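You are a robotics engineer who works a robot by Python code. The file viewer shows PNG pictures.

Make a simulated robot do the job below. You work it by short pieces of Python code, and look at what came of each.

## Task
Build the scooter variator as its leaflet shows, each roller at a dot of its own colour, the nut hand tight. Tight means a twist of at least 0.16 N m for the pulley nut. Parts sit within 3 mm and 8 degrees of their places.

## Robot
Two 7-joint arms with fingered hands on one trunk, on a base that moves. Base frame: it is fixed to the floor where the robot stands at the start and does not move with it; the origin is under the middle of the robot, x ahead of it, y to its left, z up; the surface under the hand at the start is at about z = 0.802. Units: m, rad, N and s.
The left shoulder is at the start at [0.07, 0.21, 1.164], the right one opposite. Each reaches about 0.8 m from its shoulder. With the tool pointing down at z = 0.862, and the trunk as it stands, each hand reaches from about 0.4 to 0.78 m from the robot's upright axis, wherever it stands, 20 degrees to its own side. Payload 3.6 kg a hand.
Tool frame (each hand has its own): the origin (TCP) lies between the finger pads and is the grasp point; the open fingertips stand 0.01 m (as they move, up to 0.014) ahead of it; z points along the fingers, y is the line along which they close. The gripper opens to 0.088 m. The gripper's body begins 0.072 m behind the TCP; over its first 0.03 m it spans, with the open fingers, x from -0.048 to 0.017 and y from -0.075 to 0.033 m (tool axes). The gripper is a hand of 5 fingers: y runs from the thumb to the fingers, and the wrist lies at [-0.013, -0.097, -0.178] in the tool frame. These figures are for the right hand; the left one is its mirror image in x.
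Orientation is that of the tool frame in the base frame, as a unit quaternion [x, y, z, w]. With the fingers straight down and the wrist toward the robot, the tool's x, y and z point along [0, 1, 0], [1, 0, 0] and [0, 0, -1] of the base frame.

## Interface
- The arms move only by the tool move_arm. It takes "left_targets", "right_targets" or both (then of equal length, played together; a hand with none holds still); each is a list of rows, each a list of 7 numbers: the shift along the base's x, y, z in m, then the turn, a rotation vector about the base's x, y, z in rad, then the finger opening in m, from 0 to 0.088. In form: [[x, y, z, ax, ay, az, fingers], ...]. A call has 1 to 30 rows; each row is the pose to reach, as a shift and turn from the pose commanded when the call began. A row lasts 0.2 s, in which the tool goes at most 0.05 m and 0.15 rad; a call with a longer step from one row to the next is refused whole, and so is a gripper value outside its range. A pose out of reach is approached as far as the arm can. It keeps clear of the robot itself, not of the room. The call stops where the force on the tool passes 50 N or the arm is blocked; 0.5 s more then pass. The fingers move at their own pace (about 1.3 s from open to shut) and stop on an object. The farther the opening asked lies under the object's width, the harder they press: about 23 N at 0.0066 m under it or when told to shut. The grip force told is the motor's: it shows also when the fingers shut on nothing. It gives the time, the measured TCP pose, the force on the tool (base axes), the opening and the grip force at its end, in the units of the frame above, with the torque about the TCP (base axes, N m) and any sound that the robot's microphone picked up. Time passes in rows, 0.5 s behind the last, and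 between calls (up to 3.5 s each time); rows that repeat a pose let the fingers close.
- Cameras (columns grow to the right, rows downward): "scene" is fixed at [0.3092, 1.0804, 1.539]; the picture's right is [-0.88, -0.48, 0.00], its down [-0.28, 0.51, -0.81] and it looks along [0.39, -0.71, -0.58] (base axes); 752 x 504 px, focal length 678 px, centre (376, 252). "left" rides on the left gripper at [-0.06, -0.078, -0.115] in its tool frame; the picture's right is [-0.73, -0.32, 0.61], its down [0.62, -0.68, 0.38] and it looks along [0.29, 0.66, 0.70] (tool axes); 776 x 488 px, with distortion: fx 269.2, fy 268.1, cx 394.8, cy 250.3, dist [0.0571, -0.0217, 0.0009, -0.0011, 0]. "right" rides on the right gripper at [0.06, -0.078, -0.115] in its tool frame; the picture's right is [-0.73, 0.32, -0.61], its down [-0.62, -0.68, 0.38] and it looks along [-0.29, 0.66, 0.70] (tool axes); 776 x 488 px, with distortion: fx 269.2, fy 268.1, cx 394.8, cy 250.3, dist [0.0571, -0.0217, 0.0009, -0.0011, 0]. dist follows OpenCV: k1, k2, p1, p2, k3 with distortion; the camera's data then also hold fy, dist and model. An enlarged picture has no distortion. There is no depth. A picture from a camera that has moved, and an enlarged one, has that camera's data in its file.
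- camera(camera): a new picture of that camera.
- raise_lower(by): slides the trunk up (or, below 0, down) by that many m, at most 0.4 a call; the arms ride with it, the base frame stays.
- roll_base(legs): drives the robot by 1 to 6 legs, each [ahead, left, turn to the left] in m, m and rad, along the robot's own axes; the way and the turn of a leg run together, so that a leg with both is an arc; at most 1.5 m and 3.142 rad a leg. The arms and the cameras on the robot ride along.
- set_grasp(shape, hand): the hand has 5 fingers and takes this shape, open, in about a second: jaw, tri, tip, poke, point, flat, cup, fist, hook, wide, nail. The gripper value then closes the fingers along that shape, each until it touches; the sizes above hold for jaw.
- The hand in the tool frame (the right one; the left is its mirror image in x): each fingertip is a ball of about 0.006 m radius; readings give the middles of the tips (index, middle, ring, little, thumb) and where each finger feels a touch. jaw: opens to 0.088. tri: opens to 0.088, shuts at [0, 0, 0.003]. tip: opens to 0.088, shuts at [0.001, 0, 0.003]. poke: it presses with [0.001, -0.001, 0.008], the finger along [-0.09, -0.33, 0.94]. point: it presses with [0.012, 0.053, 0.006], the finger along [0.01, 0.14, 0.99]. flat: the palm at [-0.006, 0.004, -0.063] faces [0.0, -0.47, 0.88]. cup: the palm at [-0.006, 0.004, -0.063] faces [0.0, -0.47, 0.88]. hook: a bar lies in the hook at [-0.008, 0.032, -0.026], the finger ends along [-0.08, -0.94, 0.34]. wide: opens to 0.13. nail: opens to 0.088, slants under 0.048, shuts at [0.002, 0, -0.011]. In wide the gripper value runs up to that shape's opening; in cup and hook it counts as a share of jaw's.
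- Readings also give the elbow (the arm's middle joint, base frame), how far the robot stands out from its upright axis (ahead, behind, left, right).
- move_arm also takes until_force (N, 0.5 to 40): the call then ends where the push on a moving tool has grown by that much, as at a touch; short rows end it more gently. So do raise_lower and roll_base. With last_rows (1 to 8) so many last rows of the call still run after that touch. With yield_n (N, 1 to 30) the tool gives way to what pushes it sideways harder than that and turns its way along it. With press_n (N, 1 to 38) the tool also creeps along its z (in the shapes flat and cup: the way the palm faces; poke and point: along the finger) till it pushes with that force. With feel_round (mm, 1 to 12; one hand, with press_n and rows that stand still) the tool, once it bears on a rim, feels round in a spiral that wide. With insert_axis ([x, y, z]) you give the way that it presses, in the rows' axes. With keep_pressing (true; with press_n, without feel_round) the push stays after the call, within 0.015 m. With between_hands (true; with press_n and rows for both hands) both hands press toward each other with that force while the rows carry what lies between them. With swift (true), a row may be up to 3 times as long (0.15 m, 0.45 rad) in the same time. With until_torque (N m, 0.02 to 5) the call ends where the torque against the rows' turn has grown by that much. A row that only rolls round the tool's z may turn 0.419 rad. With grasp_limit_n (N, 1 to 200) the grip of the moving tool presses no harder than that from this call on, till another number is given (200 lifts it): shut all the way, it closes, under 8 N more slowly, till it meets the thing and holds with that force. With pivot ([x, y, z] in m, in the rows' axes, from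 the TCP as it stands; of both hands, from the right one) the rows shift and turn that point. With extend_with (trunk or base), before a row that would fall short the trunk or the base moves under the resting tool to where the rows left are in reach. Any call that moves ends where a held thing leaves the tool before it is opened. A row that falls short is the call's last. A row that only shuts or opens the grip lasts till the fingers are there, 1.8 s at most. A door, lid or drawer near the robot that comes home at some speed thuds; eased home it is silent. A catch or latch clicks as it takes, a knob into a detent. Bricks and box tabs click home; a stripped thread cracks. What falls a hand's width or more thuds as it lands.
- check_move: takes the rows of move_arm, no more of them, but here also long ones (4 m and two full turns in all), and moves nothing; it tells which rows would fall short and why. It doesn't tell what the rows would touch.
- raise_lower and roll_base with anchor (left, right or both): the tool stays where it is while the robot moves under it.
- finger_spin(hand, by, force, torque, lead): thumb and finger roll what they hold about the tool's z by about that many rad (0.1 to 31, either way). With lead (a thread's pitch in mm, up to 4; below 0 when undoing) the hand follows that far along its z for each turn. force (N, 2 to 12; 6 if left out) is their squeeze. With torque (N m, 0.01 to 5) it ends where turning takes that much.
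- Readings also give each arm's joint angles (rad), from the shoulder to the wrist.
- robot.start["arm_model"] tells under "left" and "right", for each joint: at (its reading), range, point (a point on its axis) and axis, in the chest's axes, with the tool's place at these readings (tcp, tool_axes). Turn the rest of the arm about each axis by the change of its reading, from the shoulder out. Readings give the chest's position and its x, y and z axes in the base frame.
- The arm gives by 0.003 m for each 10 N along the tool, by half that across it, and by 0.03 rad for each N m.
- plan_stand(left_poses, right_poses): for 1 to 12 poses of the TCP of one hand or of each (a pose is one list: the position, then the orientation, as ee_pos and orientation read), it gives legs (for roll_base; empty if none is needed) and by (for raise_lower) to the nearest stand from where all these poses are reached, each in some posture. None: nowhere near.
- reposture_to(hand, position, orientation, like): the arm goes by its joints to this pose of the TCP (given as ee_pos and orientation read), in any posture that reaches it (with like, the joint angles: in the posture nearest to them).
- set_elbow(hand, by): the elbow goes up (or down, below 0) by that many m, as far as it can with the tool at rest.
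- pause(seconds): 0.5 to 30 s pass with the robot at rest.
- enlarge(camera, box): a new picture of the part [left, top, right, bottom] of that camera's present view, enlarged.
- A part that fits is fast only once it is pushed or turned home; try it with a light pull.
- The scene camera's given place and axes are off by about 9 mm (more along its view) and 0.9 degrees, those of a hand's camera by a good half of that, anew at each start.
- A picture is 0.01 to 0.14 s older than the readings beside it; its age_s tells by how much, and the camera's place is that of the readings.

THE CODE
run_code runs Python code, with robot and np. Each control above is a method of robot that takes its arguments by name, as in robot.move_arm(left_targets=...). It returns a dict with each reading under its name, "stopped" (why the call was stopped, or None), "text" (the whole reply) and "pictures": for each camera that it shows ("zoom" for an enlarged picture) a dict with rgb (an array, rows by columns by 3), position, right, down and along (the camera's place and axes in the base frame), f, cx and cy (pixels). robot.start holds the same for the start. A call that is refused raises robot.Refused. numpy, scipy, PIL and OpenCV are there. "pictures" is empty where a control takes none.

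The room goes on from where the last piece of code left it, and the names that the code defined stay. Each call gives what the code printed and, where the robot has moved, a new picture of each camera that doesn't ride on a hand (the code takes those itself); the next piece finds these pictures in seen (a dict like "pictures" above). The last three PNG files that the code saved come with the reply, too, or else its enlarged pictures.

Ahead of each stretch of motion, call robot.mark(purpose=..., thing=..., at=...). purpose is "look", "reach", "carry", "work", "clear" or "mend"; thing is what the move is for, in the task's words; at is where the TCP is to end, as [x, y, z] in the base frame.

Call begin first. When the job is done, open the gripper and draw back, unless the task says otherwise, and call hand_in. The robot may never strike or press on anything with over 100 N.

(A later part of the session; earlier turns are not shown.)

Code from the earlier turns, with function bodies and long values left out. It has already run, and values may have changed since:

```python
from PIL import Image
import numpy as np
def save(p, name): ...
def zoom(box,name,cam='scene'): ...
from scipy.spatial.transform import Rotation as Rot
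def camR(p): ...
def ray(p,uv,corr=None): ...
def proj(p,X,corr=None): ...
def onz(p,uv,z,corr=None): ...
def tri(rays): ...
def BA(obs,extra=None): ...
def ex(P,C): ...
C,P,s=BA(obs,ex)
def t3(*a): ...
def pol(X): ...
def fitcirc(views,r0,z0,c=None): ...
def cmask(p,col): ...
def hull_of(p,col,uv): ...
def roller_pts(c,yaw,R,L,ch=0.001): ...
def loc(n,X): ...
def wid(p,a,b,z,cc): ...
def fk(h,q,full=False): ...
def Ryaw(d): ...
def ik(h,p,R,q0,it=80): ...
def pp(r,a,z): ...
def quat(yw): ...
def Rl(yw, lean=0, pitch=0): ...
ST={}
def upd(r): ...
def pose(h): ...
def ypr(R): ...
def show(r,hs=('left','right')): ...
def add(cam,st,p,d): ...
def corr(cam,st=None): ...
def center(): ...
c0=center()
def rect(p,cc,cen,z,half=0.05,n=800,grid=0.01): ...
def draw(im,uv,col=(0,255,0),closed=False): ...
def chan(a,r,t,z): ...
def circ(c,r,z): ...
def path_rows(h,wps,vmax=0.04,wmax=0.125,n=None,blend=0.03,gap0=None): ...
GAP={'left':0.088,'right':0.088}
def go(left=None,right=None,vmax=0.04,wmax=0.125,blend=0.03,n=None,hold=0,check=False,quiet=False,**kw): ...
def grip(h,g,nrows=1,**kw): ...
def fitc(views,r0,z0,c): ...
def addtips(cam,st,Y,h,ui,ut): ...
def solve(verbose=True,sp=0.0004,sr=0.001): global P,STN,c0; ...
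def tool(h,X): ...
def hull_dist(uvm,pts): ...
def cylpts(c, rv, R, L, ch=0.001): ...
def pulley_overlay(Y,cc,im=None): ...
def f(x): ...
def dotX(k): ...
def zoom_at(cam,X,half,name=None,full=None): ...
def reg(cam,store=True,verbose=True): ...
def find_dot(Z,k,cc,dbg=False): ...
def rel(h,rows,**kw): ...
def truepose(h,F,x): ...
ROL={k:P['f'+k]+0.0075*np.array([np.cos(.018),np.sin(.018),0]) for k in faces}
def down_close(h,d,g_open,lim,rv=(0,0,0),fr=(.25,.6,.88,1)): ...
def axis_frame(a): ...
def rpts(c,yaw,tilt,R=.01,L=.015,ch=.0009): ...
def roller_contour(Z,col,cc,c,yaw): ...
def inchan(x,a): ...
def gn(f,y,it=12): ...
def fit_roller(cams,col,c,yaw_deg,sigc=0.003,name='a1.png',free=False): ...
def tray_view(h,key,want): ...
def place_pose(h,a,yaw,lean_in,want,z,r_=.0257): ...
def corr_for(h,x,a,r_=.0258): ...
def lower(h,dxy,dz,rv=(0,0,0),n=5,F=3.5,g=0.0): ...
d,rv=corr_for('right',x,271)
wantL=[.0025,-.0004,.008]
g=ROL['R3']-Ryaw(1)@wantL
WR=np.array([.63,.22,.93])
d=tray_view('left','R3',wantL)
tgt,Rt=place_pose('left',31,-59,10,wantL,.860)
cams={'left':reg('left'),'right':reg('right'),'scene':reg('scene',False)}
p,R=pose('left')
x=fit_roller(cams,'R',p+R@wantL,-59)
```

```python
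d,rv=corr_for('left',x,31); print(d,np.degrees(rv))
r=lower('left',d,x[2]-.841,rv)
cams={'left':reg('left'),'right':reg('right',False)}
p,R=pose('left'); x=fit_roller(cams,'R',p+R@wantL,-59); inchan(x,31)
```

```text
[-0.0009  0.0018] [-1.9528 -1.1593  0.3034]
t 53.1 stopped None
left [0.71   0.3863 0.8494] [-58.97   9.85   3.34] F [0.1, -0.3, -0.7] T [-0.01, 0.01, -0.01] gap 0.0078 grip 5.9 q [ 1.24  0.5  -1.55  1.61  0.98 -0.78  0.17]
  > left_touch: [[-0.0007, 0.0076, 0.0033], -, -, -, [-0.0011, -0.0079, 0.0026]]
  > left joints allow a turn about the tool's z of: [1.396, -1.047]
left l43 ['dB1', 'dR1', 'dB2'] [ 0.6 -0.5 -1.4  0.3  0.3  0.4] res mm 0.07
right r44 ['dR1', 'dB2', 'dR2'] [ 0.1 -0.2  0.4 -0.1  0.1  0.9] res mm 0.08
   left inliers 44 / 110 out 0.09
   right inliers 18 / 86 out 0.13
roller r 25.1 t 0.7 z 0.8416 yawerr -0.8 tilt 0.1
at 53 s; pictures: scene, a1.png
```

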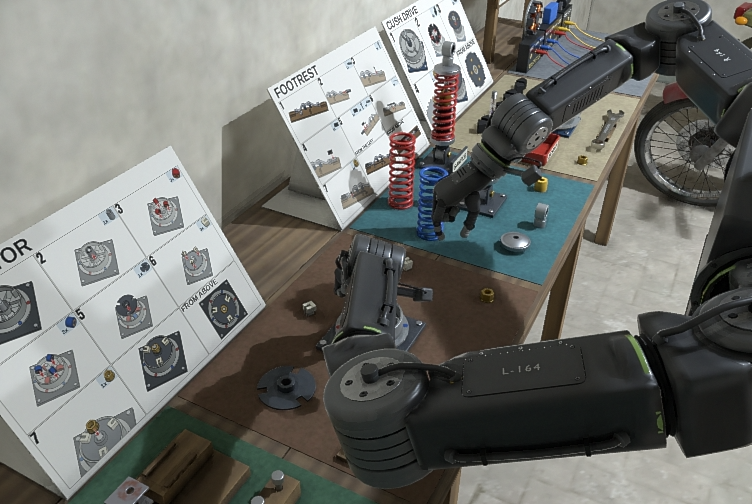

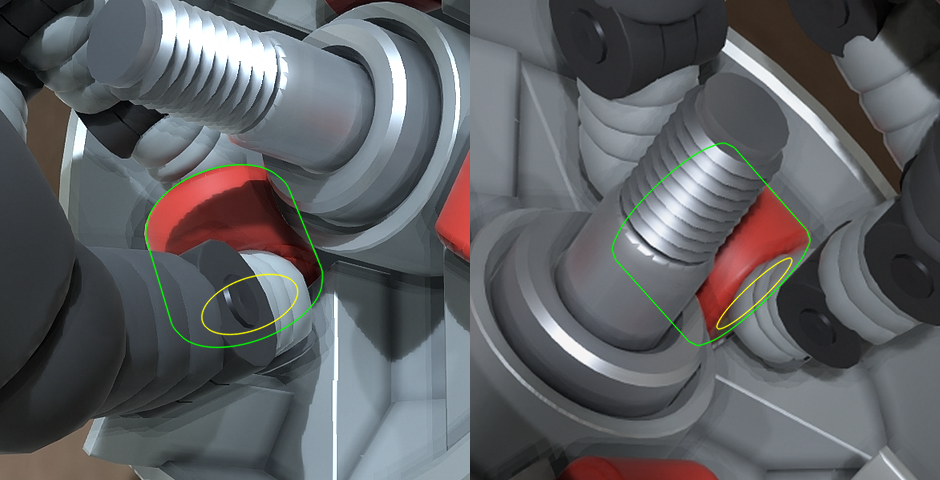

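```python
robot.mark(purpose='clear',thing='red roller',at=[tgt[0],tgt[1],.9])
r=grip('left',0.0175)
wantL=[.002,-.0005,.009]
g=ROL['B3']-Ryaw(1)@wantL
robot.mark(purpose='reach',thing='blue roller',at=g.tolist())
p,R=pose('left')
r=go(left=[([p[0],p[1],.90],None,None),([g[0],g[1],.895],Ryaw(1),0.026),([g[0],g[1],.845],None,None)],vmax=0.035,blend=0.022)
d=tray_view('left','B3',wantL); print(d)
Yr=zoom_at('right',[c0[0],c0[1],.84],0.06,'a2.png')
Ys=zoom([332,286,412,346],'a3.png')
```

```text
t 54.7 stopped None
left [0.7099 0.3862 0.8494] [-58.97   9.85   3.34] F [0.4, -0.1, -0.4] T [0.0, 0.02, 0.0] gap 0.0155 grip 0.1 q [ 1.24  0.5  -1.55  1.61  0.98 -0.78  0.17]
  > left_mean force: [-0.11, 0.14, 0.11]
  > right_mean force: [-0.04, 0.01, -0.09]
  > left joints allow a turn about the tool's z of: [1.396, -1.047]
  tips [[-0.0001, 0.0137, 0.0028], [0.0075, -0.004, -0.0412], [0.0214, -0.006, -0.0491], [0.031, -0.0068, -0.0548], [0.0001, -0.0154, 0.0029]]
t 57.9 stopped None
left [0.6022 0.5757 0.8459] [1.3  0.08 0.08] F [0.7, 0.0, -1.0] T [0.01, -0.01, 0.0] gap 0.0251 grip 0.1 q [ 1.02  1.06 -1.45  2.24  0.5  -1.27  1.35]
  > left joints allow a turn about the tool's z of: [3.84, -0.175]
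   left inliers 98 / 185 out 0.35
seen-known [-0.2 -0.2  0.5] yaw [1.1909 0.3211] in tool [ 1.3 -2.1 25.2]
[-0.0015 -0.0007 -0.0162]
at 58 s; pictures: scene, a1.png, a2.png, a3.png
```

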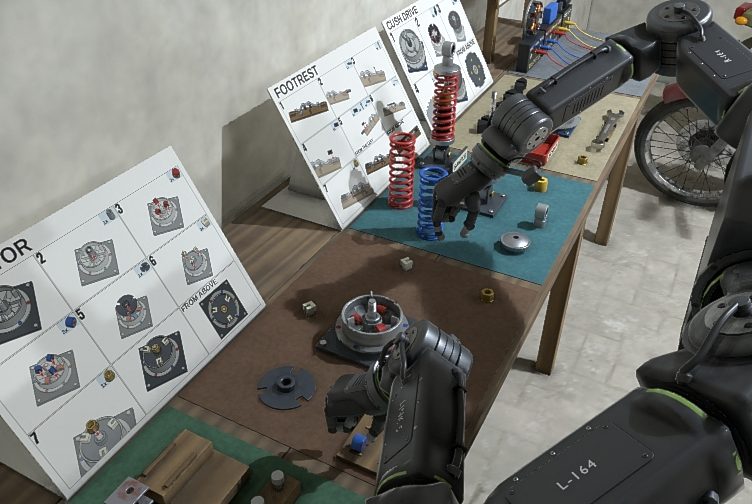

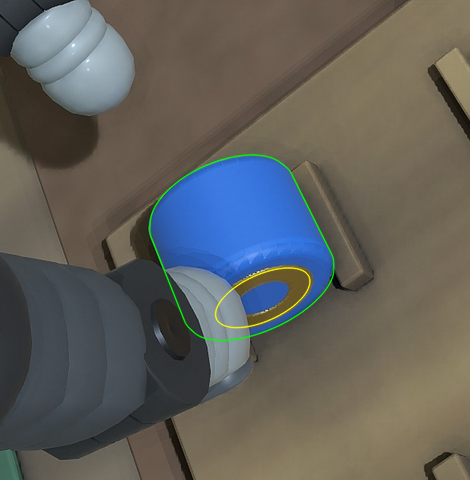

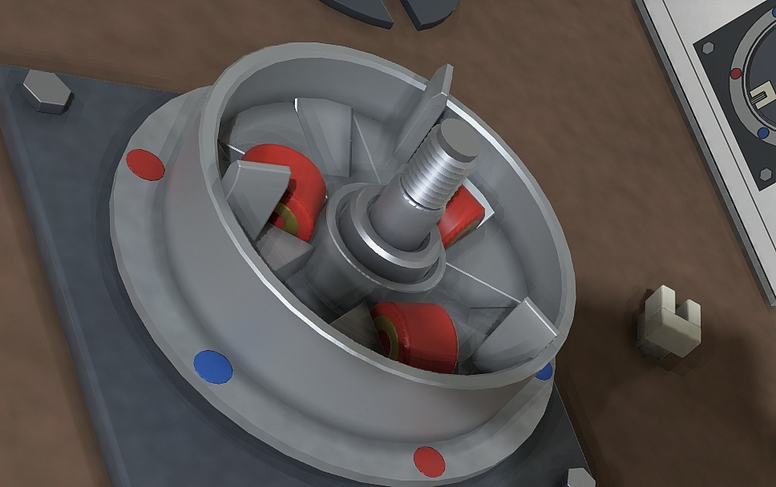

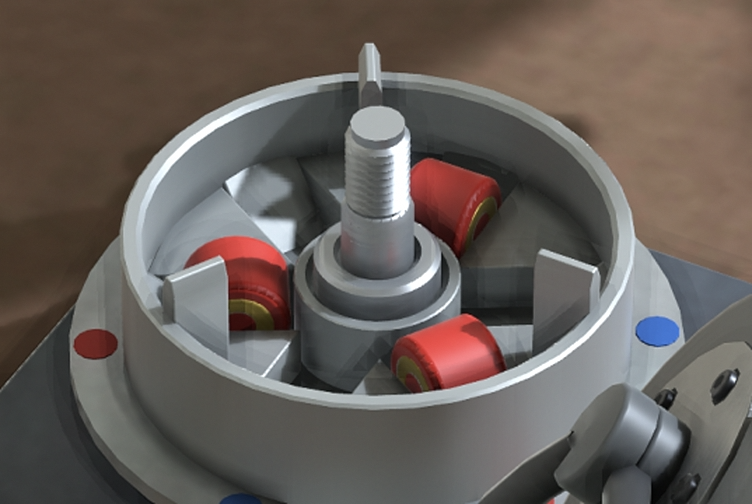

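```python
r=down_close('left',[-.0014,-.0006,-.0164],0.026,6)
assert 0.006<ST['left_finger_gap']<0.016
tgt,Rt=place_pose('left',91,1,10,wantL,.859); print(tgt,Rt[:,2])
robot.mark(purpose='carry',thing='blue roller',at=[tgt[0],tgt[1],.852])
p,R=pose('left')
r=go(left=[([p[0],p[1],.89],None,None),([tgt[0],tgt[1],.895],Rt,None),(tgt,None,None)],vmax=0.035,blend=0.022)
cams={'left':reg('left'),'right':reg('right',False),'scene':reg('scene',False)}
p,R=pose('left'); x=fit_roller(cams,'B',p+R@wantL,1); inchan(x,91); print('in tool',tool('left',x[:3])*1000)
```

```text
t 60.7 stopped None
left [0.6004 0.576  0.8277] [ 1.13 -0.08 -0.08] F [0.3, 1.2, -0.6] T [0.04, -0.01, -0.01] gap 0.0131 grip 6.2 q [ 0.99  1.04 -1.47  2.21  0.45 -1.24  1.37]
  > left_mean force: [0.05, -0.07, -0.07]
  > left_touch: [[-0.0007, 0.0086, 0.0025], -, -, -, [0.0002, -0.0062, 0.0009]]
  > right_mean force: [0.02, -0.15, -0.07]
  > left joints allow a turn about the tool's z of: [3.84, -0.175]
  tips [[-0.0003, 0.0131, 0.0031], [0.0069, -0.0026, -0.0448], [0.0209, -0.0054, -0.0515], [0.0301, -0.0059, -0.0563], [-0.0009, -0.0098, 0.0019]]
[0.6928 0.3979 0.8675] [-0.003   0.1736 -0.9848]
t 63.3 stopped None
left [0.6927 0.3973 0.8676] [ 1.14 -0.26 10.17] F [-0.2, -0.1, -0.2] T [-0.02, 0.01, -0.02] gap 0.0113 grip 5.4 q [ 1.66  0.21 -2.05  1.66  0.92 -1.27  1.66]
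  > left_touch: [[-0.0002, 0.0088, 0.0029], -, -, -, [-0.0003, -0.0059, 0.0031]]
  > left joints allow a turn about the tool's z of: [2.269, -1.047]
left l45 ['dR1', 'dB2', 'dR2'] [-0.3  0.3  0.1 -0.2 -0.2 -0.1] res mm 0.04
right r46 ['dR1', 'dB2', 'dR2'] [ 0.9  0.1 -0.5 -0.1  0.3  0.7] res mm 0.09
scene s ['dR0', 'dB1', 'dR1', 'dB2'] [ 0.  -0.1 -0.7  0.1  0.   0.3] res mm 0.15
   left inliers 82 / 126 out 0.19
   right inliers 47 / 142 out 0.16
   scene inliers 74 / 162 out 0.27
roller r 24.6 t -1.2 z 0.8612 yawerr -1.8 tilt -0.8
in tool [1.7473 0.8172 6.8607]
at 63 s; pictures: scene, a1.png
```

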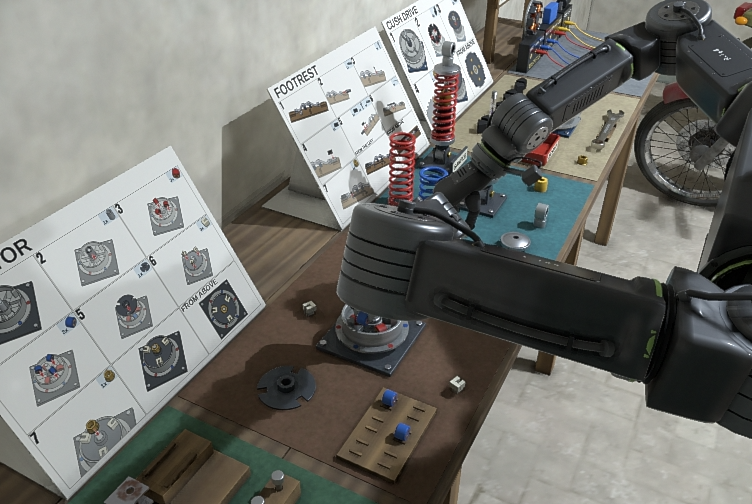

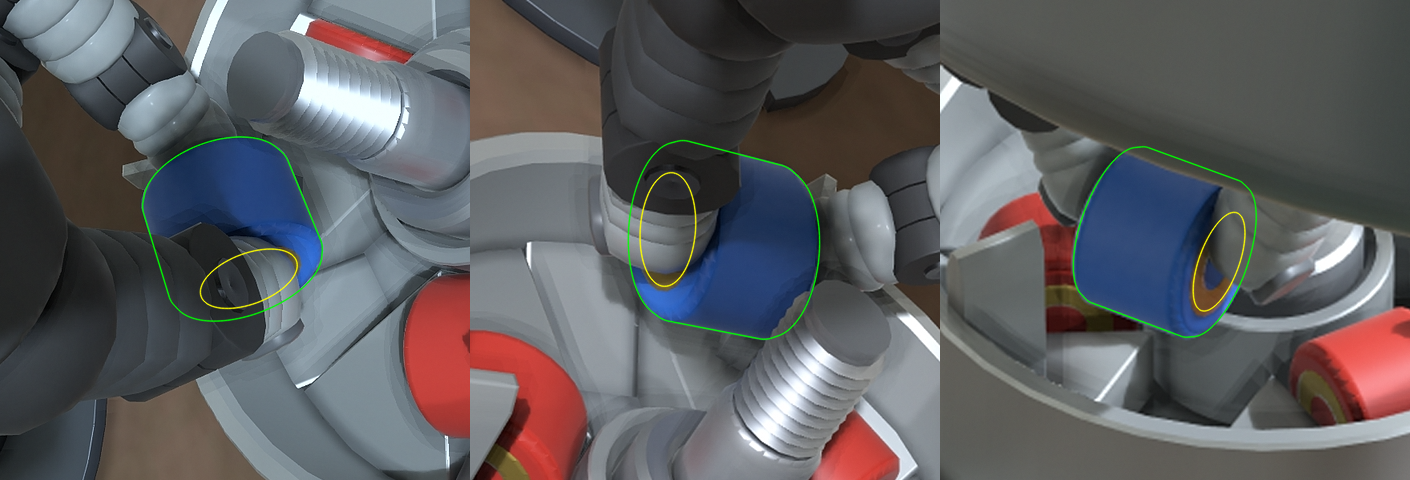

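```python
d,rv=corr_for('left',x,91); print(d,np.degrees(rv))
r=lower('left',d,x[2]-.8438,rv,n=4,F=3)
cams={'left':reg('left'),'right':reg('right',False),'scene':reg('scene',False)}
p,R=pose('left'); x=fit_roller(cams,'B',p+R@[.0017,.0008,.007],1); inchan(x,91)
```

```text
[-0.0012  0.0012] [-0.0118 -0.8098  1.8364]
t 64.8 stopped None
left [0.6918 0.3976 0.8495] [2.7  0.33 9.94] F [-0.3, 0.3, 0.2] T [0.0, 0.0, -0.01] gap 0.0123 grip 5.9 q [ 1.62  0.2  -2.06  1.65  0.88 -1.28  1.7 ]
  > left_touch: [[-0.0002, 0.0085, 0.0032], -, -, -, [0.0002, -0.0055, 0.0025]]
  > left joints allow a turn about the tool's z of: [1.047, -1.047]
left l48 ['dR1', 'dB2', 'dR2'] [-0.8  0.  -0.6  0.2 -0.1  0.5] res mm 0.06
right r49 ['dR1', 'dB2', 'dR2'] [ 0.9  0.2 -0.5 -0.1  0.3  0.7] res mm 0.09
scene s ['dR0', 'dB1', 'dR1'] [ 0.1 -0.  -0.5  0.1 -0.1  0.1] res mm 0.13
   left inliers 63 / 140 out 1.71
   right inliers 48 / 137 out 0.05
   scene inliers 55 / 132 out 0.14
roller r 25.7 t -0.3 z 0.8426 yawerr 1.5 tilt -0.5
at 65 s; pictures: scene, a1.png
```

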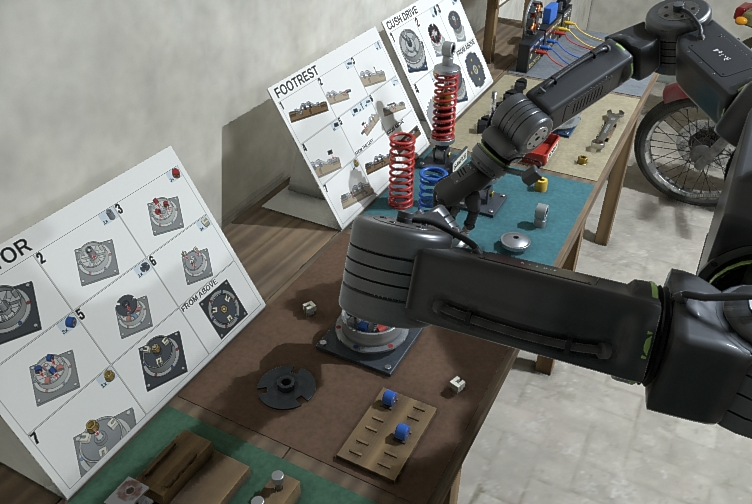

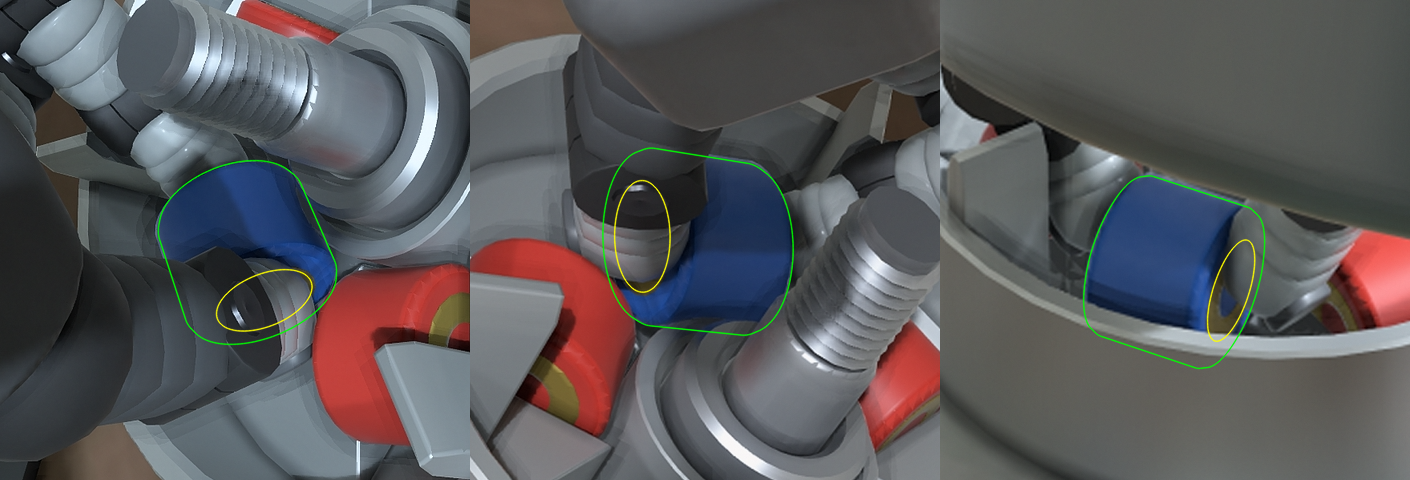

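```python
robot.mark(purpose='clear',thing='blue roller',at=[tgt[0],tgt[1],.89])
r=grip('left',0.017)
wantL=[-.0028,-.0005,.009]
g=ROL['B2']-Ryaw(1)@wantL
robot.mark(purpose='reach',thing='blue roller',at=g.tolist())
p,R=pose('left')
r=go(left=[([p[0],p[1],.892],None,None),([g[0],g[1],.885],Ryaw(1),0.026),([g[0],g[1],.845],None,None)],vmax=0.033,blend=0.02)
d=tray_view('left','B2',wantL); print(d)
Yr=zoom_at('right',[c0[0],c0[1],.84],0.06,'a2.png')
Ys=zoom([332,286,412,346],'a3.png')
```

```text
t 66.5 stopped None
left [0.6915 0.3972 0.85  ] [2.53 0.34 9.94] F [0.8, -2.1, -0.1] T [0.01, 0.01, -0.05] gap 0.0161 grip 0.0 q [ 1.62  0.2  -2.06  1.65  0.87 -1.28  1.7 ]
  > left_mean force: [0.13, -0.4, -0.03]
  > left_touch: [[0.0041, 0.0195, 0.0046], -, -, -, [-0.0041, -0.0167, 0.0038]]
  > right_mean force: [-0.03, 0.04, -0.01]
  > left joints allow a turn about the tool's z of: [1.047, -1.047]
  tips [[0.0003, 0.0154, 0.0027], [0.0069, -0.0007, -0.0488], [0.0217, -0.0038, -0.0554], [0.0311, -0.0049, -0.059], [0.0005, -0.013, 0.0019]]
t 69.5 stopped None
left [0.5593 0.5402 0.8457] [ 1.3  -0.08 -0.08] F [-0.9, 0.3, -0.2] T [-0.02, 0.03, 0.02] gap 0.0261 grip 0.1 q [ 1.74  0.81 -2.32  2.38  0.48 -1.22  1.95]
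  > left joints allow a turn about the tool's z of: [0.873, -1.222]
   left inliers 112 / 127 out 0.35
seen-known [-0.9 -0.  -0.1] yaw [0.9411 1.4855] in tool [-6.5 -1.3 25.5]
[-0.0007 -0.0038 -0.0165]
at 70 s; pictures: scene, a1.png, a2.png, a3.png
```

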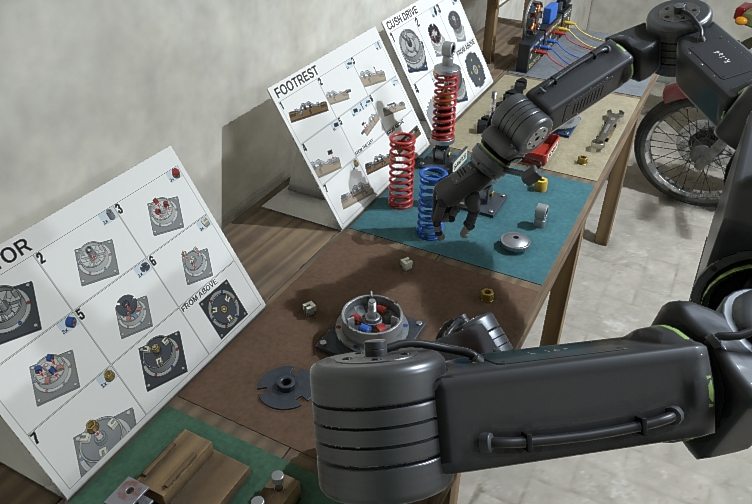

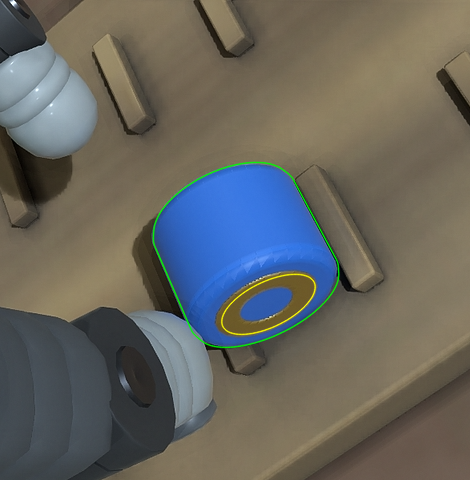

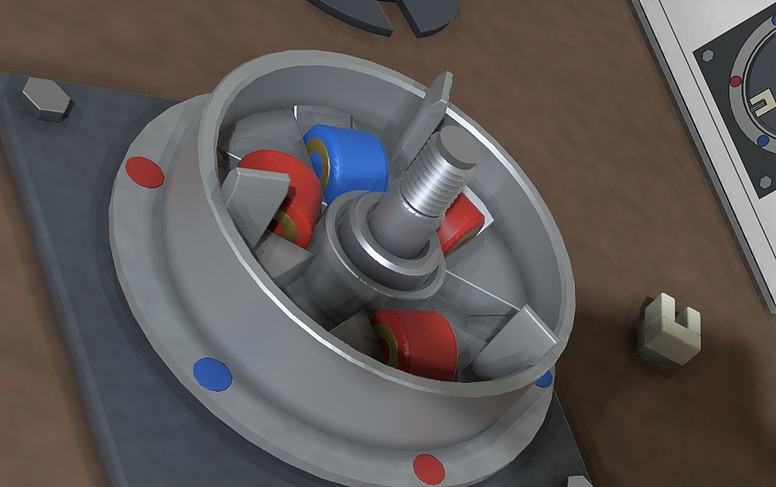

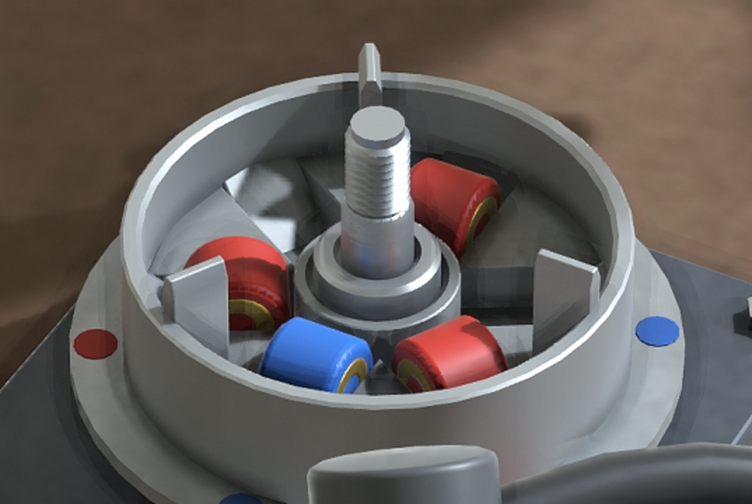

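```python
r=down_close('left',[-.0007,-.0037,-.016],0.026,6)
assert 0.006<ST['left_finger_gap']<0.016
tgt,Rt=place_pose('left',211,-59,8,wantL,.860); print(tgt,Rt[:,2])
robot.mark(purpose='carry',thing='blue roller',at=[tgt[0],tgt[1],.852])
p,R=pose('left')
r=go(left=[([p[0],p[1],.895],None,None),([tgt[0],tgt[1],.902],Rt,None),(tgt,None,None)],vmax=0.035,blend=0.02)
cams={'left':reg('left'),'right':reg('right',False),'scene':reg('scene',False)}
p,R=pose('left'); x=fit_roller(cams,'B',p+R@wantL,-59); inchan(x,211); print('in tool',tool('left',x[:3])*1000,ST['left_fingertips'])
Yr=zoom_at('right',[c0[0],c0[1],.87],0.05,'a2.png')
```

```text
t 72.2 stopped None
left [0.5583 0.534  0.8288] [ 1.3  -0.08 -0.08] F [0.7, -0.5, -0.1] T [-0.03, 0.02, 0.01] gap 0.0125 grip 6.5 q [ 1.68  0.78 -2.32  2.35  0.43 -1.23  1.98]
  > left_mean force: [0.12, -0.13, 0.05]
  > left_touch: [[-0.0011, 0.0077, 0.0032], -, -, -, [0.0004, -0.0084, 0.0027]]
  > right_mean force: [-0.09, -0.04, 0.11]
  > left joints allow a turn about the tool's z of: [0.873, -1.047]
  tips [[-0.0007, 0.0105, 0.0028], [0.0073, -0.0023, -0.0449], [0.0206, -0.0057, -0.0513], [0.0293, -0.0069, -0.056], [-0.0007, -0.0124, 0.0027]]
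[0.6744 0.3641 0.8685] [-0.1193 -0.0717 -0.9903]
t 75.4 stopped None
left [0.6756 0.3644 0.8682] [-58.83  -6.79  -4.15] F [-1.0, 0.0, -1.1] T [0.01, -0.01, 0.04] gap 0.0116 grip 6.3 q [ 1.63  0.42 -2.02  1.56  1.76 -0.48  0.05]
  > left_touch: [[-0.0015, 0.0072, 0.0021], -, -, -, [-0.0012, -0.0087, 0.0031]]
  > left joints allow a turn about the tool's z of: [1.222, 0.0]
left l51 ['dB1', 'dR1', 'dB2'] [ 0.  -0.3 -0.9  0.1  0.1  0.2] res mm 0.04
right r52 ['dR1', 'dB2', 'dR2'] [ 1.7 -0.5 -0.1  0.2  0.6  1.1] res mm 0.08
scene s [] [0. 0. 0. 0. 0. 0.] res mm None
   left inliers 83 / 131 out 0.19
   right inliers 64 / 132 out 3.67
roller r 23.4 t 0.4 z 0.8599 yawerr -0.1 tilt 0.9
in tool [-1.698  -0.4261  8.6317] [[-0.0007, 0.0105, 0.0028], [0.007, -0.0014, -0.0484], [0.0211, -0.0044, -0.0548], [0.0318, -0.0057, -0.0588], [-0.0012, -0.013, 0.0033]]
at 75 s; pictures: scene, a1.png, a2.png
```

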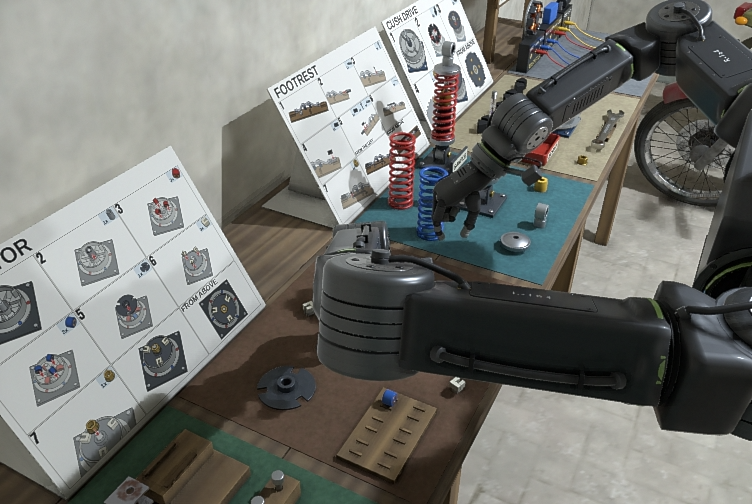

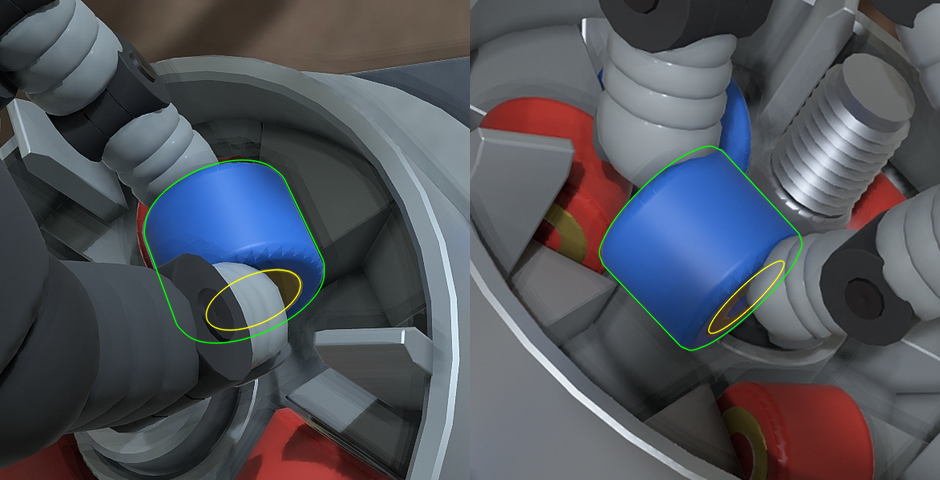

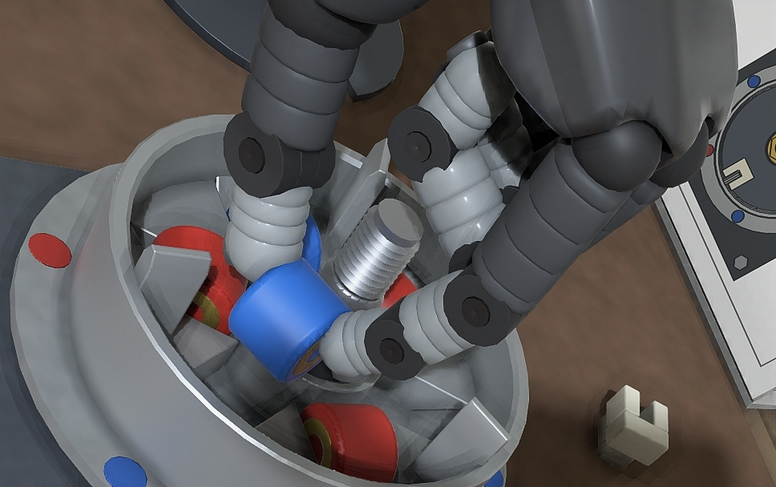

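```python
d,rv=corr_for('left',x,211,.0256); print(d,np.degrees(rv))
r=lower('left',d,x[2]-.8435,rv,n=4,F=3)
cams={'left':reg('left'),'right':reg('right',False)}
p,R=pose('left'); x=fit_roller(cams,'B',p+R@[-.0017,-.0004,.0086],-59); inchan(x,211)
```

```text
[-0.0021 -0.0009] [0.7485 0.4475 0.1257]
t 76.9 stopped None
left [0.6736 0.3629 0.8521] [-58.87  -7.14  -3.77] F [0.8, -0.5, 0.7] T [0.03, -0.03, -0.01] gap 0.0115 grip 5.8 q [ 1.62  0.39 -2.06  1.54  1.76 -0.45  0.04]
  > left_touch: [[-0.0007, 0.008, 0.0042], -, -, -, [-0.0017, -0.0101, 0.0005]]
  > left joints allow a turn about the tool's z of: [1.222, 0.0]
left l54 ['dB1', 'dR1', 'dB2'] [ 0.5 -1.7 -1.2  0.3  0.2  0.1] res mm 0.05
right r55 ['dR1', 'dB2', 'dR2'] [ 1.7 -0.4 -0.1  0.2  0.7  1.1] res mm 0.08
   left inliers 74 / 120 out 0.2
   right inliers 44 / 109 out 0.14
roller r 25.3 t 0.2 z 0.8437 yawerr -1.1 tilt 0.5
at 77 s; pictures: scene, a1.png
```

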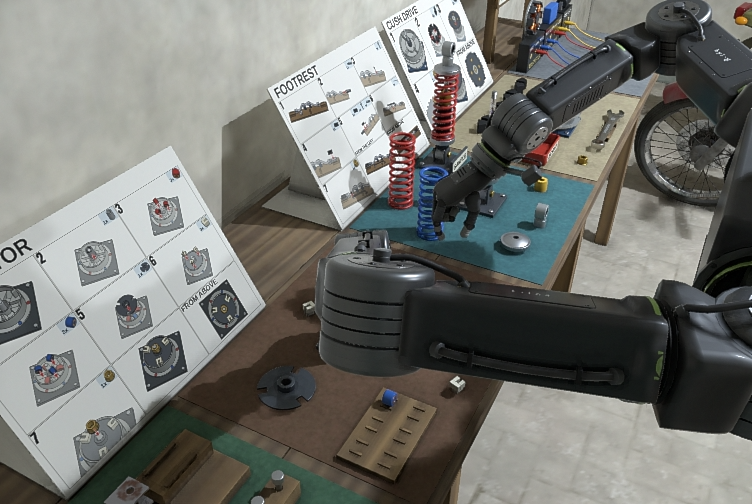

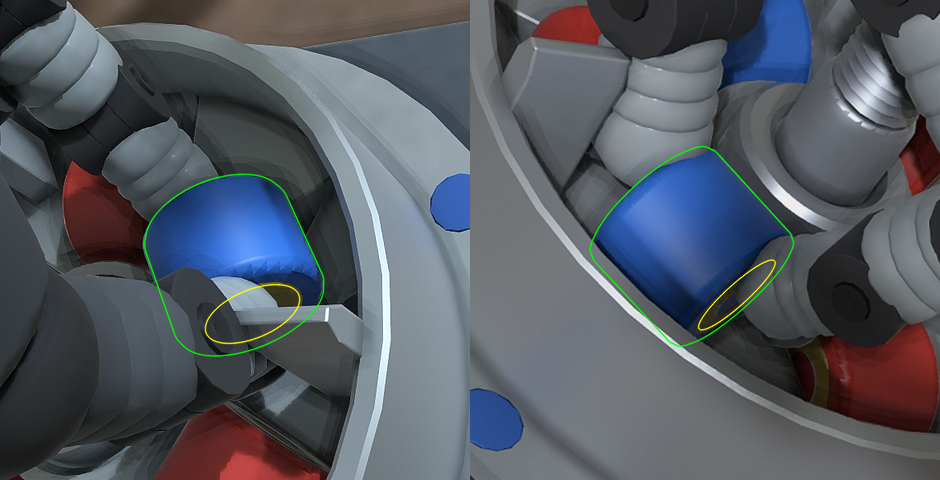

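```python
def go2(first,wp1,second,wp2,delay,v1=0.035,v2=0.035,blend=0.02,check=False):
    A=path_rows(first,wp1,v1,0.125,None,blend);B=path_rows(second,wp2,v2,0.125,None,blend)
    B=np.vstack([np.tile([0,0,0,0,0,0,GAP[second]],(delay,1)),B]); n=max(len(A),len(B))
    A=np.vstack([A]+[A[-1:]]*(n-len(A)));B=np.vstack([B]+[B[-1:]]*(n-len(B)))
    kw={first+'_targets':A.tolist(),second+'_targets':B.tolist()}
    if check: return print(n,robot.check_move(**kw)['text'])
    r=upd(robot.move_arm(**kw)); GAP[first]=A[-1,6];GAP[second]=B[-1,6]; show(r); return r
robot.mark(purpose='clear',thing='blue roller',at=[.74,.62,.93])
r=grip('left',0.017)
want=[-.002,-.0005,.009]
g=ROL['B1']-Ryaw(1)@want
robot.mark(purpose='reach',thing='blue roller',at=g.tolist())
p,R=pose('left'); WL=np.array([.735,.62,.93])
r=go2('left',[([p[0],p[1],.905],None,None),(WL,Ryaw(-60),0.04)],'right',[([g[0],g[1],.90],Ryaw(1),0.026),([g[0],g[1],.845],None,None)],6)
d=tray_view('right','B1',want); print(d)
Yl=zoom_at('left',[c0[0],c0[1],.84],0.06,'a2.png')
```

```text
t 78.8 stopped None
left [0.6733 0.3628 0.8522] [-58.87  -7.14  -3.77] F [3.6, -0.1, 0.0] T [0.02, 0.01, -0.03] gap 0.0156 grip 0.0 q [ 1.62  0.39 -2.06  1.54  1.76 -0.45  0.05]
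  > left_mean force: [1.12, 0.0, 0.7]
  > left_touch: [-, -, -, -, [-0.005, -0.0188, -0.0026]]
  > right_mean force: [0.08, -0.02, 0.22]
  > left joints allow a turn about the tool's z of: [1.222, 0.0]
  tips [[-0.0007, 0.013, 0.0041], [0.007, -0.0014, -0.0484], [0.0211, -0.0044, -0.0548], [0.0318, -0.0057, -0.0588], [-0.0003, -0.0149, 0.002]]
t 83.9 stopped None
left [0.7368 0.6241 0.9292] [-59.98   0.13   0.39] F [-0.4, -0.6, 0.1] T [0.0, 0.0, -0.01] gap 0.0375 grip 0.0 q [ 1.64  0.92 -1.84  1.42  2.08 -0.84 -0.77]
right [0.6019 0.4927 0.8445] [ 0.97 -0.4  -0.41] F [1.1, -0.6, -0.5] T [0.03, 0.01, 0.02] gap 0.023 grip 0.0 q [ 1.53 -0.03 -1.96  1.7   0.83 -1.37  1.93]
  > left joints allow a turn about the tool's z of: [0.698, -2.618]
  > right joints allow a turn about the tool's z of: [0.698, -1.222]
   right inliers 91 / 160 out 0.12
seen-known [ 0.5 -0.5 -0.4] yaw [1.547  0.9056] in tool [-3.9  0.4 24.7]
[ 0.0009 -0.002  -0.0157]
at 84 s; pictures: scene, a1.png, a2.png
```

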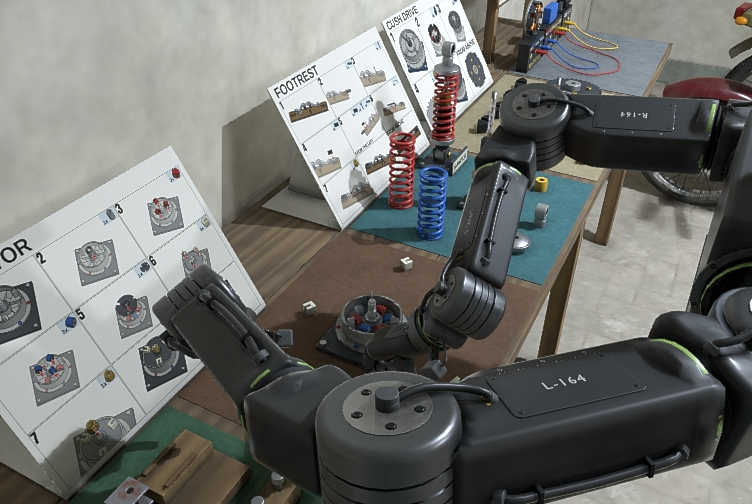

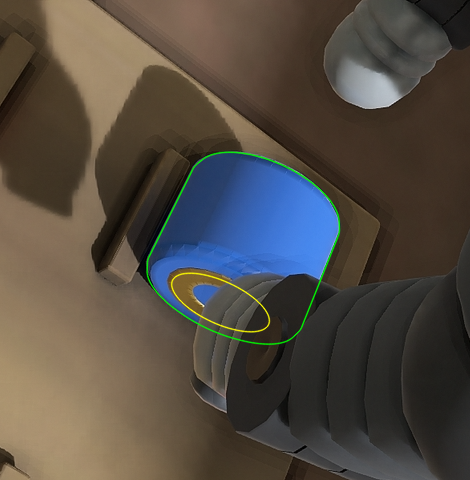

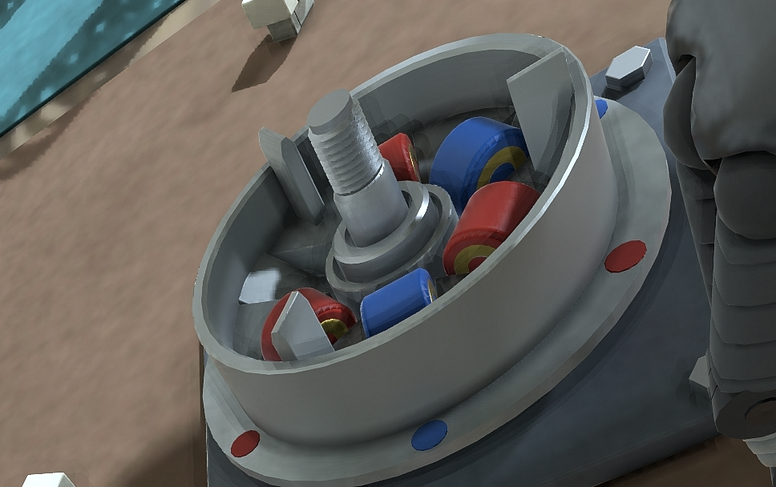

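```python
r=down_close('right',[.0006,-.0018,-.0155],0.026,6)
assert 0.006<ST['right_finger_gap']<0.016
tgt,Rt=place_pose('right',331,61,10,want,.860); print(tgt,Rt[:,2])
robot.mark(purpose='carry',thing='blue roller',at=[tgt[0],tgt[1],.852])
p,R=pose('right')
r=go(right=[([p[0],p[1],.912],None,None),([tgt[0],tgt[1],.915],Rt,None),(tgt,None,None)],vmax=0.035,blend=0.022)
cams={'right':reg('right'),'left':reg('left'),'scene':reg('scene',False)}
p,R=pose('right'); x=fit_roller(cams,'B',p+R@want,61); inchan(x,331); print('in tool',tool('right',x[:3])*1000)
```

```text
t 86.3 stopped None
right [0.6032 0.4906 0.8294] [ 0.97 -0.4  -0.41] F [0.7, 0.5, -0.3] T [0.03, 0.03, -0.02] gap 0.0115 grip 6.1 q [ 1.5  -0.03 -1.99  1.68  0.79 -1.35  1.94]
  > left_mean force: [-0.01, 0.09, 0.03]
  > right_mean force: [-0.11, 0.0, 0.25]
  > right_touch: [[0.0005, 0.007, 0.0027], -, -, -, [-0.0004, -0.0079, 0.0018]]
  > right joints allow a turn about the tool's z of: [0.698, -1.222]
  tips [[-0.0002, 0.0103, 0.003], [-0.0075, -0.0037, -0.0449], [-0.0214, -0.0062, -0.0498], [-0.0296, -0.0074, -0.0548], [-0.0002, -0.0118, 0.0023]]
[0.7123 0.3654 0.8685] [ 0.1519 -0.0842 -0.9848]
t 89.7 stopped None
right [0.7111 0.3647 0.8682] [61.19  8.53 -4.43] F [0.7, 0.6, -0.7] T [0.0, -0.02, 0.01] gap 0.0106 grip 6.2 q [ 1.75  0.4  -2.19  1.62  1.31 -0.4   0.33]
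  > right_touch: [[0.0007, 0.0071, 0.0035], -, -, -, [0.0001, -0.0077, 0.003]]
  > right joints allow a turn about the tool's z of: [0.0, 0.0]
right r56 ['dR1', 'dB2', 'dR2'] [ 1.7  0.9 -0.1 -0.8  0.6  0.8] res mm 0.1
left l57 ['dR0', 'dB1', 'dR1'] [ 0.9 -0.3  0.1  0.3  0.4  0.4] res mm 0.05
scene s ['dR0', 'dB1', 'dR1', 'dB2'] [ 0.  -0.1 -0.7  0.1 -0.   0.3] res mm 0.15
   right inliers 72 / 139 out 0.23
   left inliers 73 / 166 out 0.12
   scene inliers 31 / 141 out 0.14
roller r 23.4 t -1.6 z 0.8598 yawerr 3.2 tilt -1.4
in tool [-0.5871 -0.9183  8.5729]
at 90 s; pictures: scene, a1.png
```

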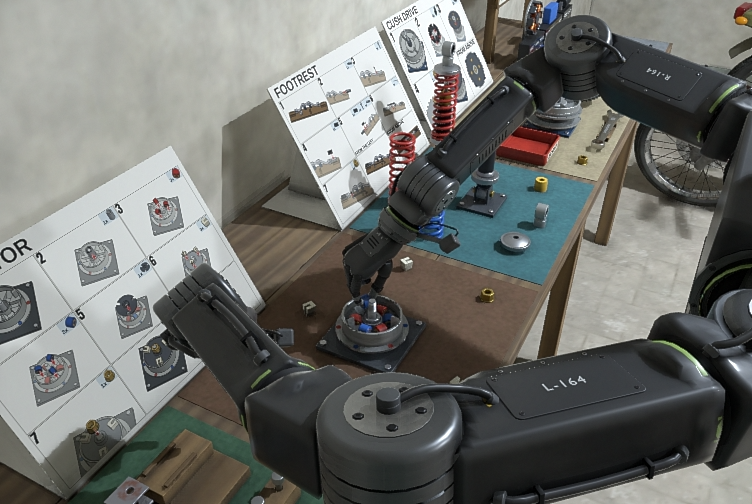

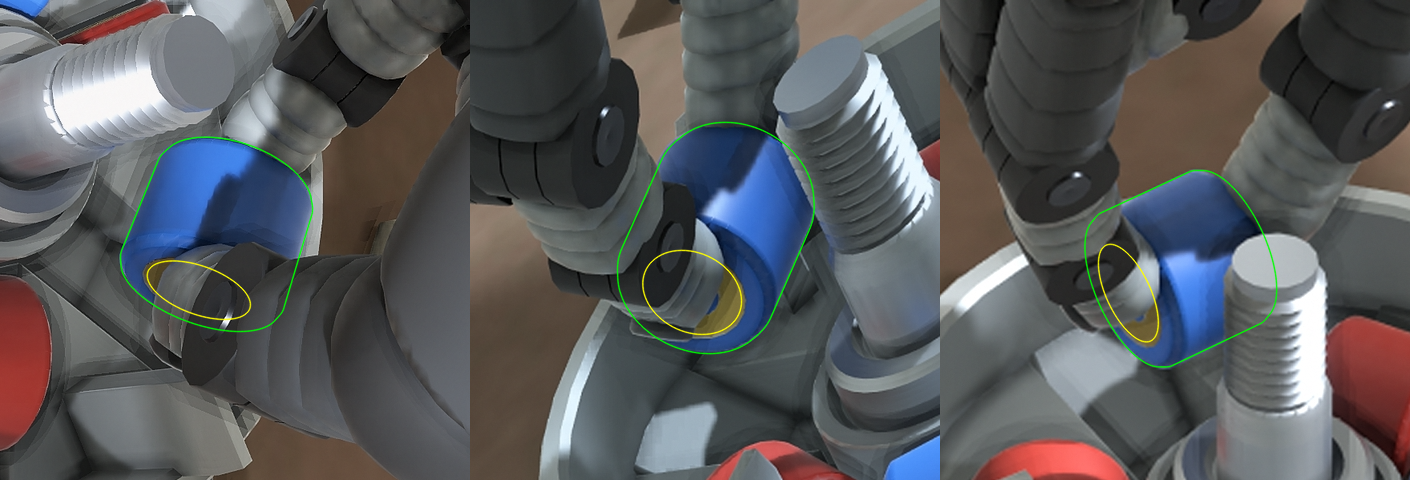

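```python
x2=x.copy(); x2[3]-=np.radians(1.2)
d,rv=corr_for('right',x2,331,.0256); print(d,np.degrees(rv))
r=lower('right',d,x[2]-.8435,rv,n=4,F=3)
cams={'right':reg('right'),'left':reg('left',False),'scene':reg('scene',False)}
p,R=pose('right'); x=fit_roller(cams,'B',p+R@[-.0012,-.0007,.0086],61); inchan(x,331)
```

```text
[0.0026 0.0002] [ 1.2873 -0.6546 -2.0453]
t 91.6 stopped None
right [0.7127 0.3667 0.8537] [59.25  9.21 -3.96] F [0.8, -0.5, 0.2] T [0.01, 0.0, -0.02] gap 0.0104 grip 6.0 q [ 1.7   0.41 -2.16  1.61  1.15 -0.41  0.47]
  > right_touch: [[0.0007, 0.007, 0.0029], -, -, -, [-0.0005, -0.0082, 0.0024]]
  > right joints allow a turn about the tool's z of: [2.443, 0.0]
right r59 ['dR1', 'dB2', 'dR2'] [ 0.4  1.  -0.3 -0.7  0.2  0.7] res mm 0.08
left l60 ['dR0', 'dB1', 'dR1'] [ 0.9 -0.4  0.1  0.3  0.4  0.5] res mm 0.05
scene s ['dR0', 'dB1', 'dR1', 'dB2'] [ 0.  -0.1 -0.7  0.1  0.   0.3] res mm 0.15
   right inliers 58 / 135 out 0.35
   left inliers 44 / 140 out 0.77
   scene inliers 15 / 136 out 0.07
roller r 24.7 t 0.5 z 0.8447 yawerr -1.4 tilt 1.6
at 92 s; pictures: scene, a1.png
```

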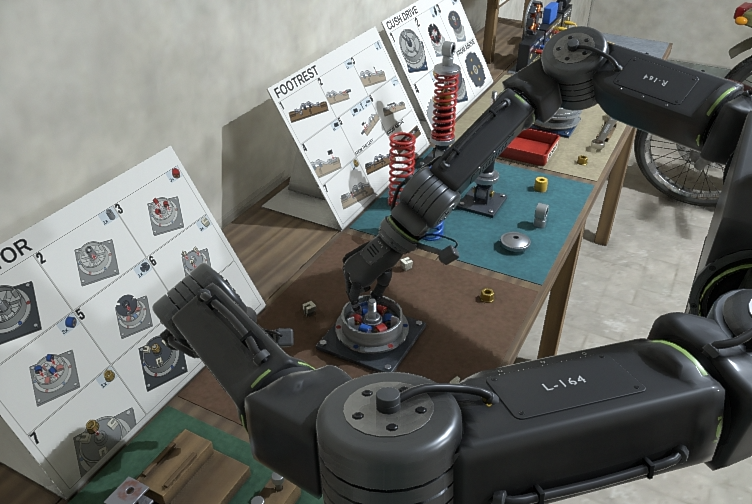

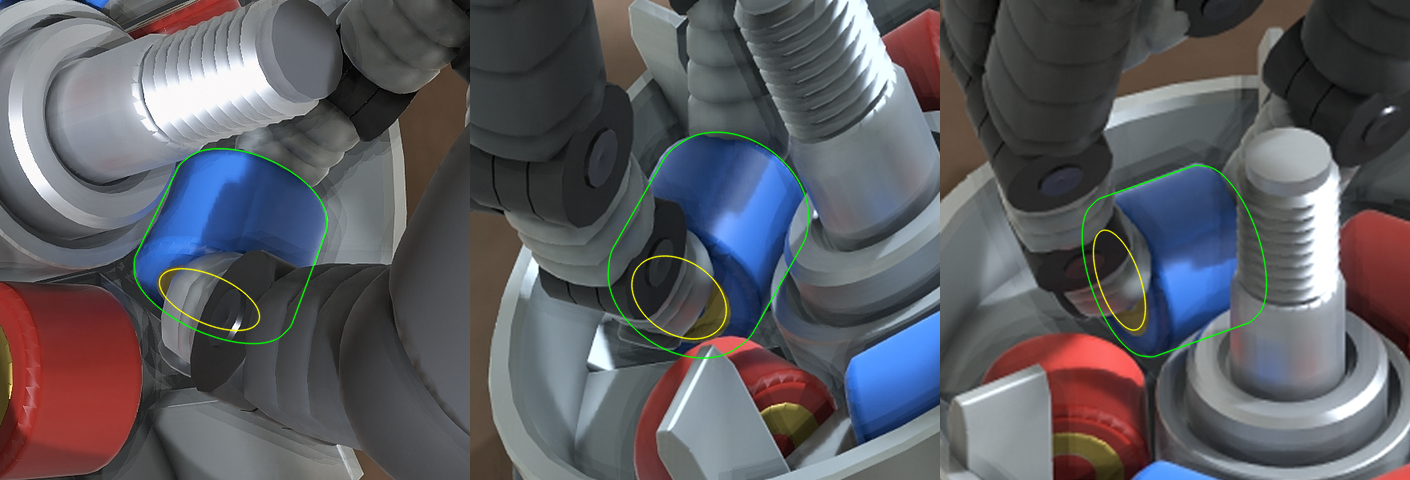

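```python
robot.mark(purpose='clear',thing='blue roller',at=[.63,.22,.93])
r=rel('right',[[.0007,-.0004,-.001,0,0,0,0],[.0007,-.0004,-.001,0,0,0,.017]])
cams={'right':reg('right'),'left':reg('left',False),'scene':reg('scene',False)}
x=fit_roller(cams,'B',chan(331,.0257,0,.836),61); inchan(x,331)
Fl,kl=cams['left']
Yl=zoom_at('left',P['plate']-[0,0,.008],0.055,'a2.png')
im,m=rect(Yl,kl,P['plate'][:2],0.8050); Image.fromarray(im).save('a3.png'); print(P['plate'])
```

```text
t 93.2 stopped None
right [0.7125 0.3655 0.8526] [59.25  9.21 -3.96] F [-0.6, 0.6, 0.1] T [0.01, 0.01, 0.01] gap 0.0184 grip 0.1 q [ 1.69  0.41 -2.16  1.61  1.15 -0.41  0.46]
  > right joints allow a turn about the tool's z of: [2.443, 0.0]
right r62 ['dR1', 'dB2', 'dR2'] [ 1.5  0.4 -0.3 -0.2  0.3  0.2] res mm 0.06
left l63 ['dR0', 'dB1', 'dR1'] [ 0.9 -0.3  0.1  0.3  0.4  0.5] res mm 0.05
scene s ['dR0', 'dB1', 'dR1', 'dB2'] [ 0.  -0.1 -0.7  0.1 -0.   0.3] res mm 0.15
   right inliers 41 / 116 out 0.09
   left inliers 40 / 114 out 0.15
   scene inliers 33 / 122 out 0.12
roller r 25.7 t 0.1 z 0.8359 yawerr 1.5 tilt -1.7
[0.7495 0.5301 0.8153]
at 93 s; pictures: scene, a1.png, a2.png, a3.png
```

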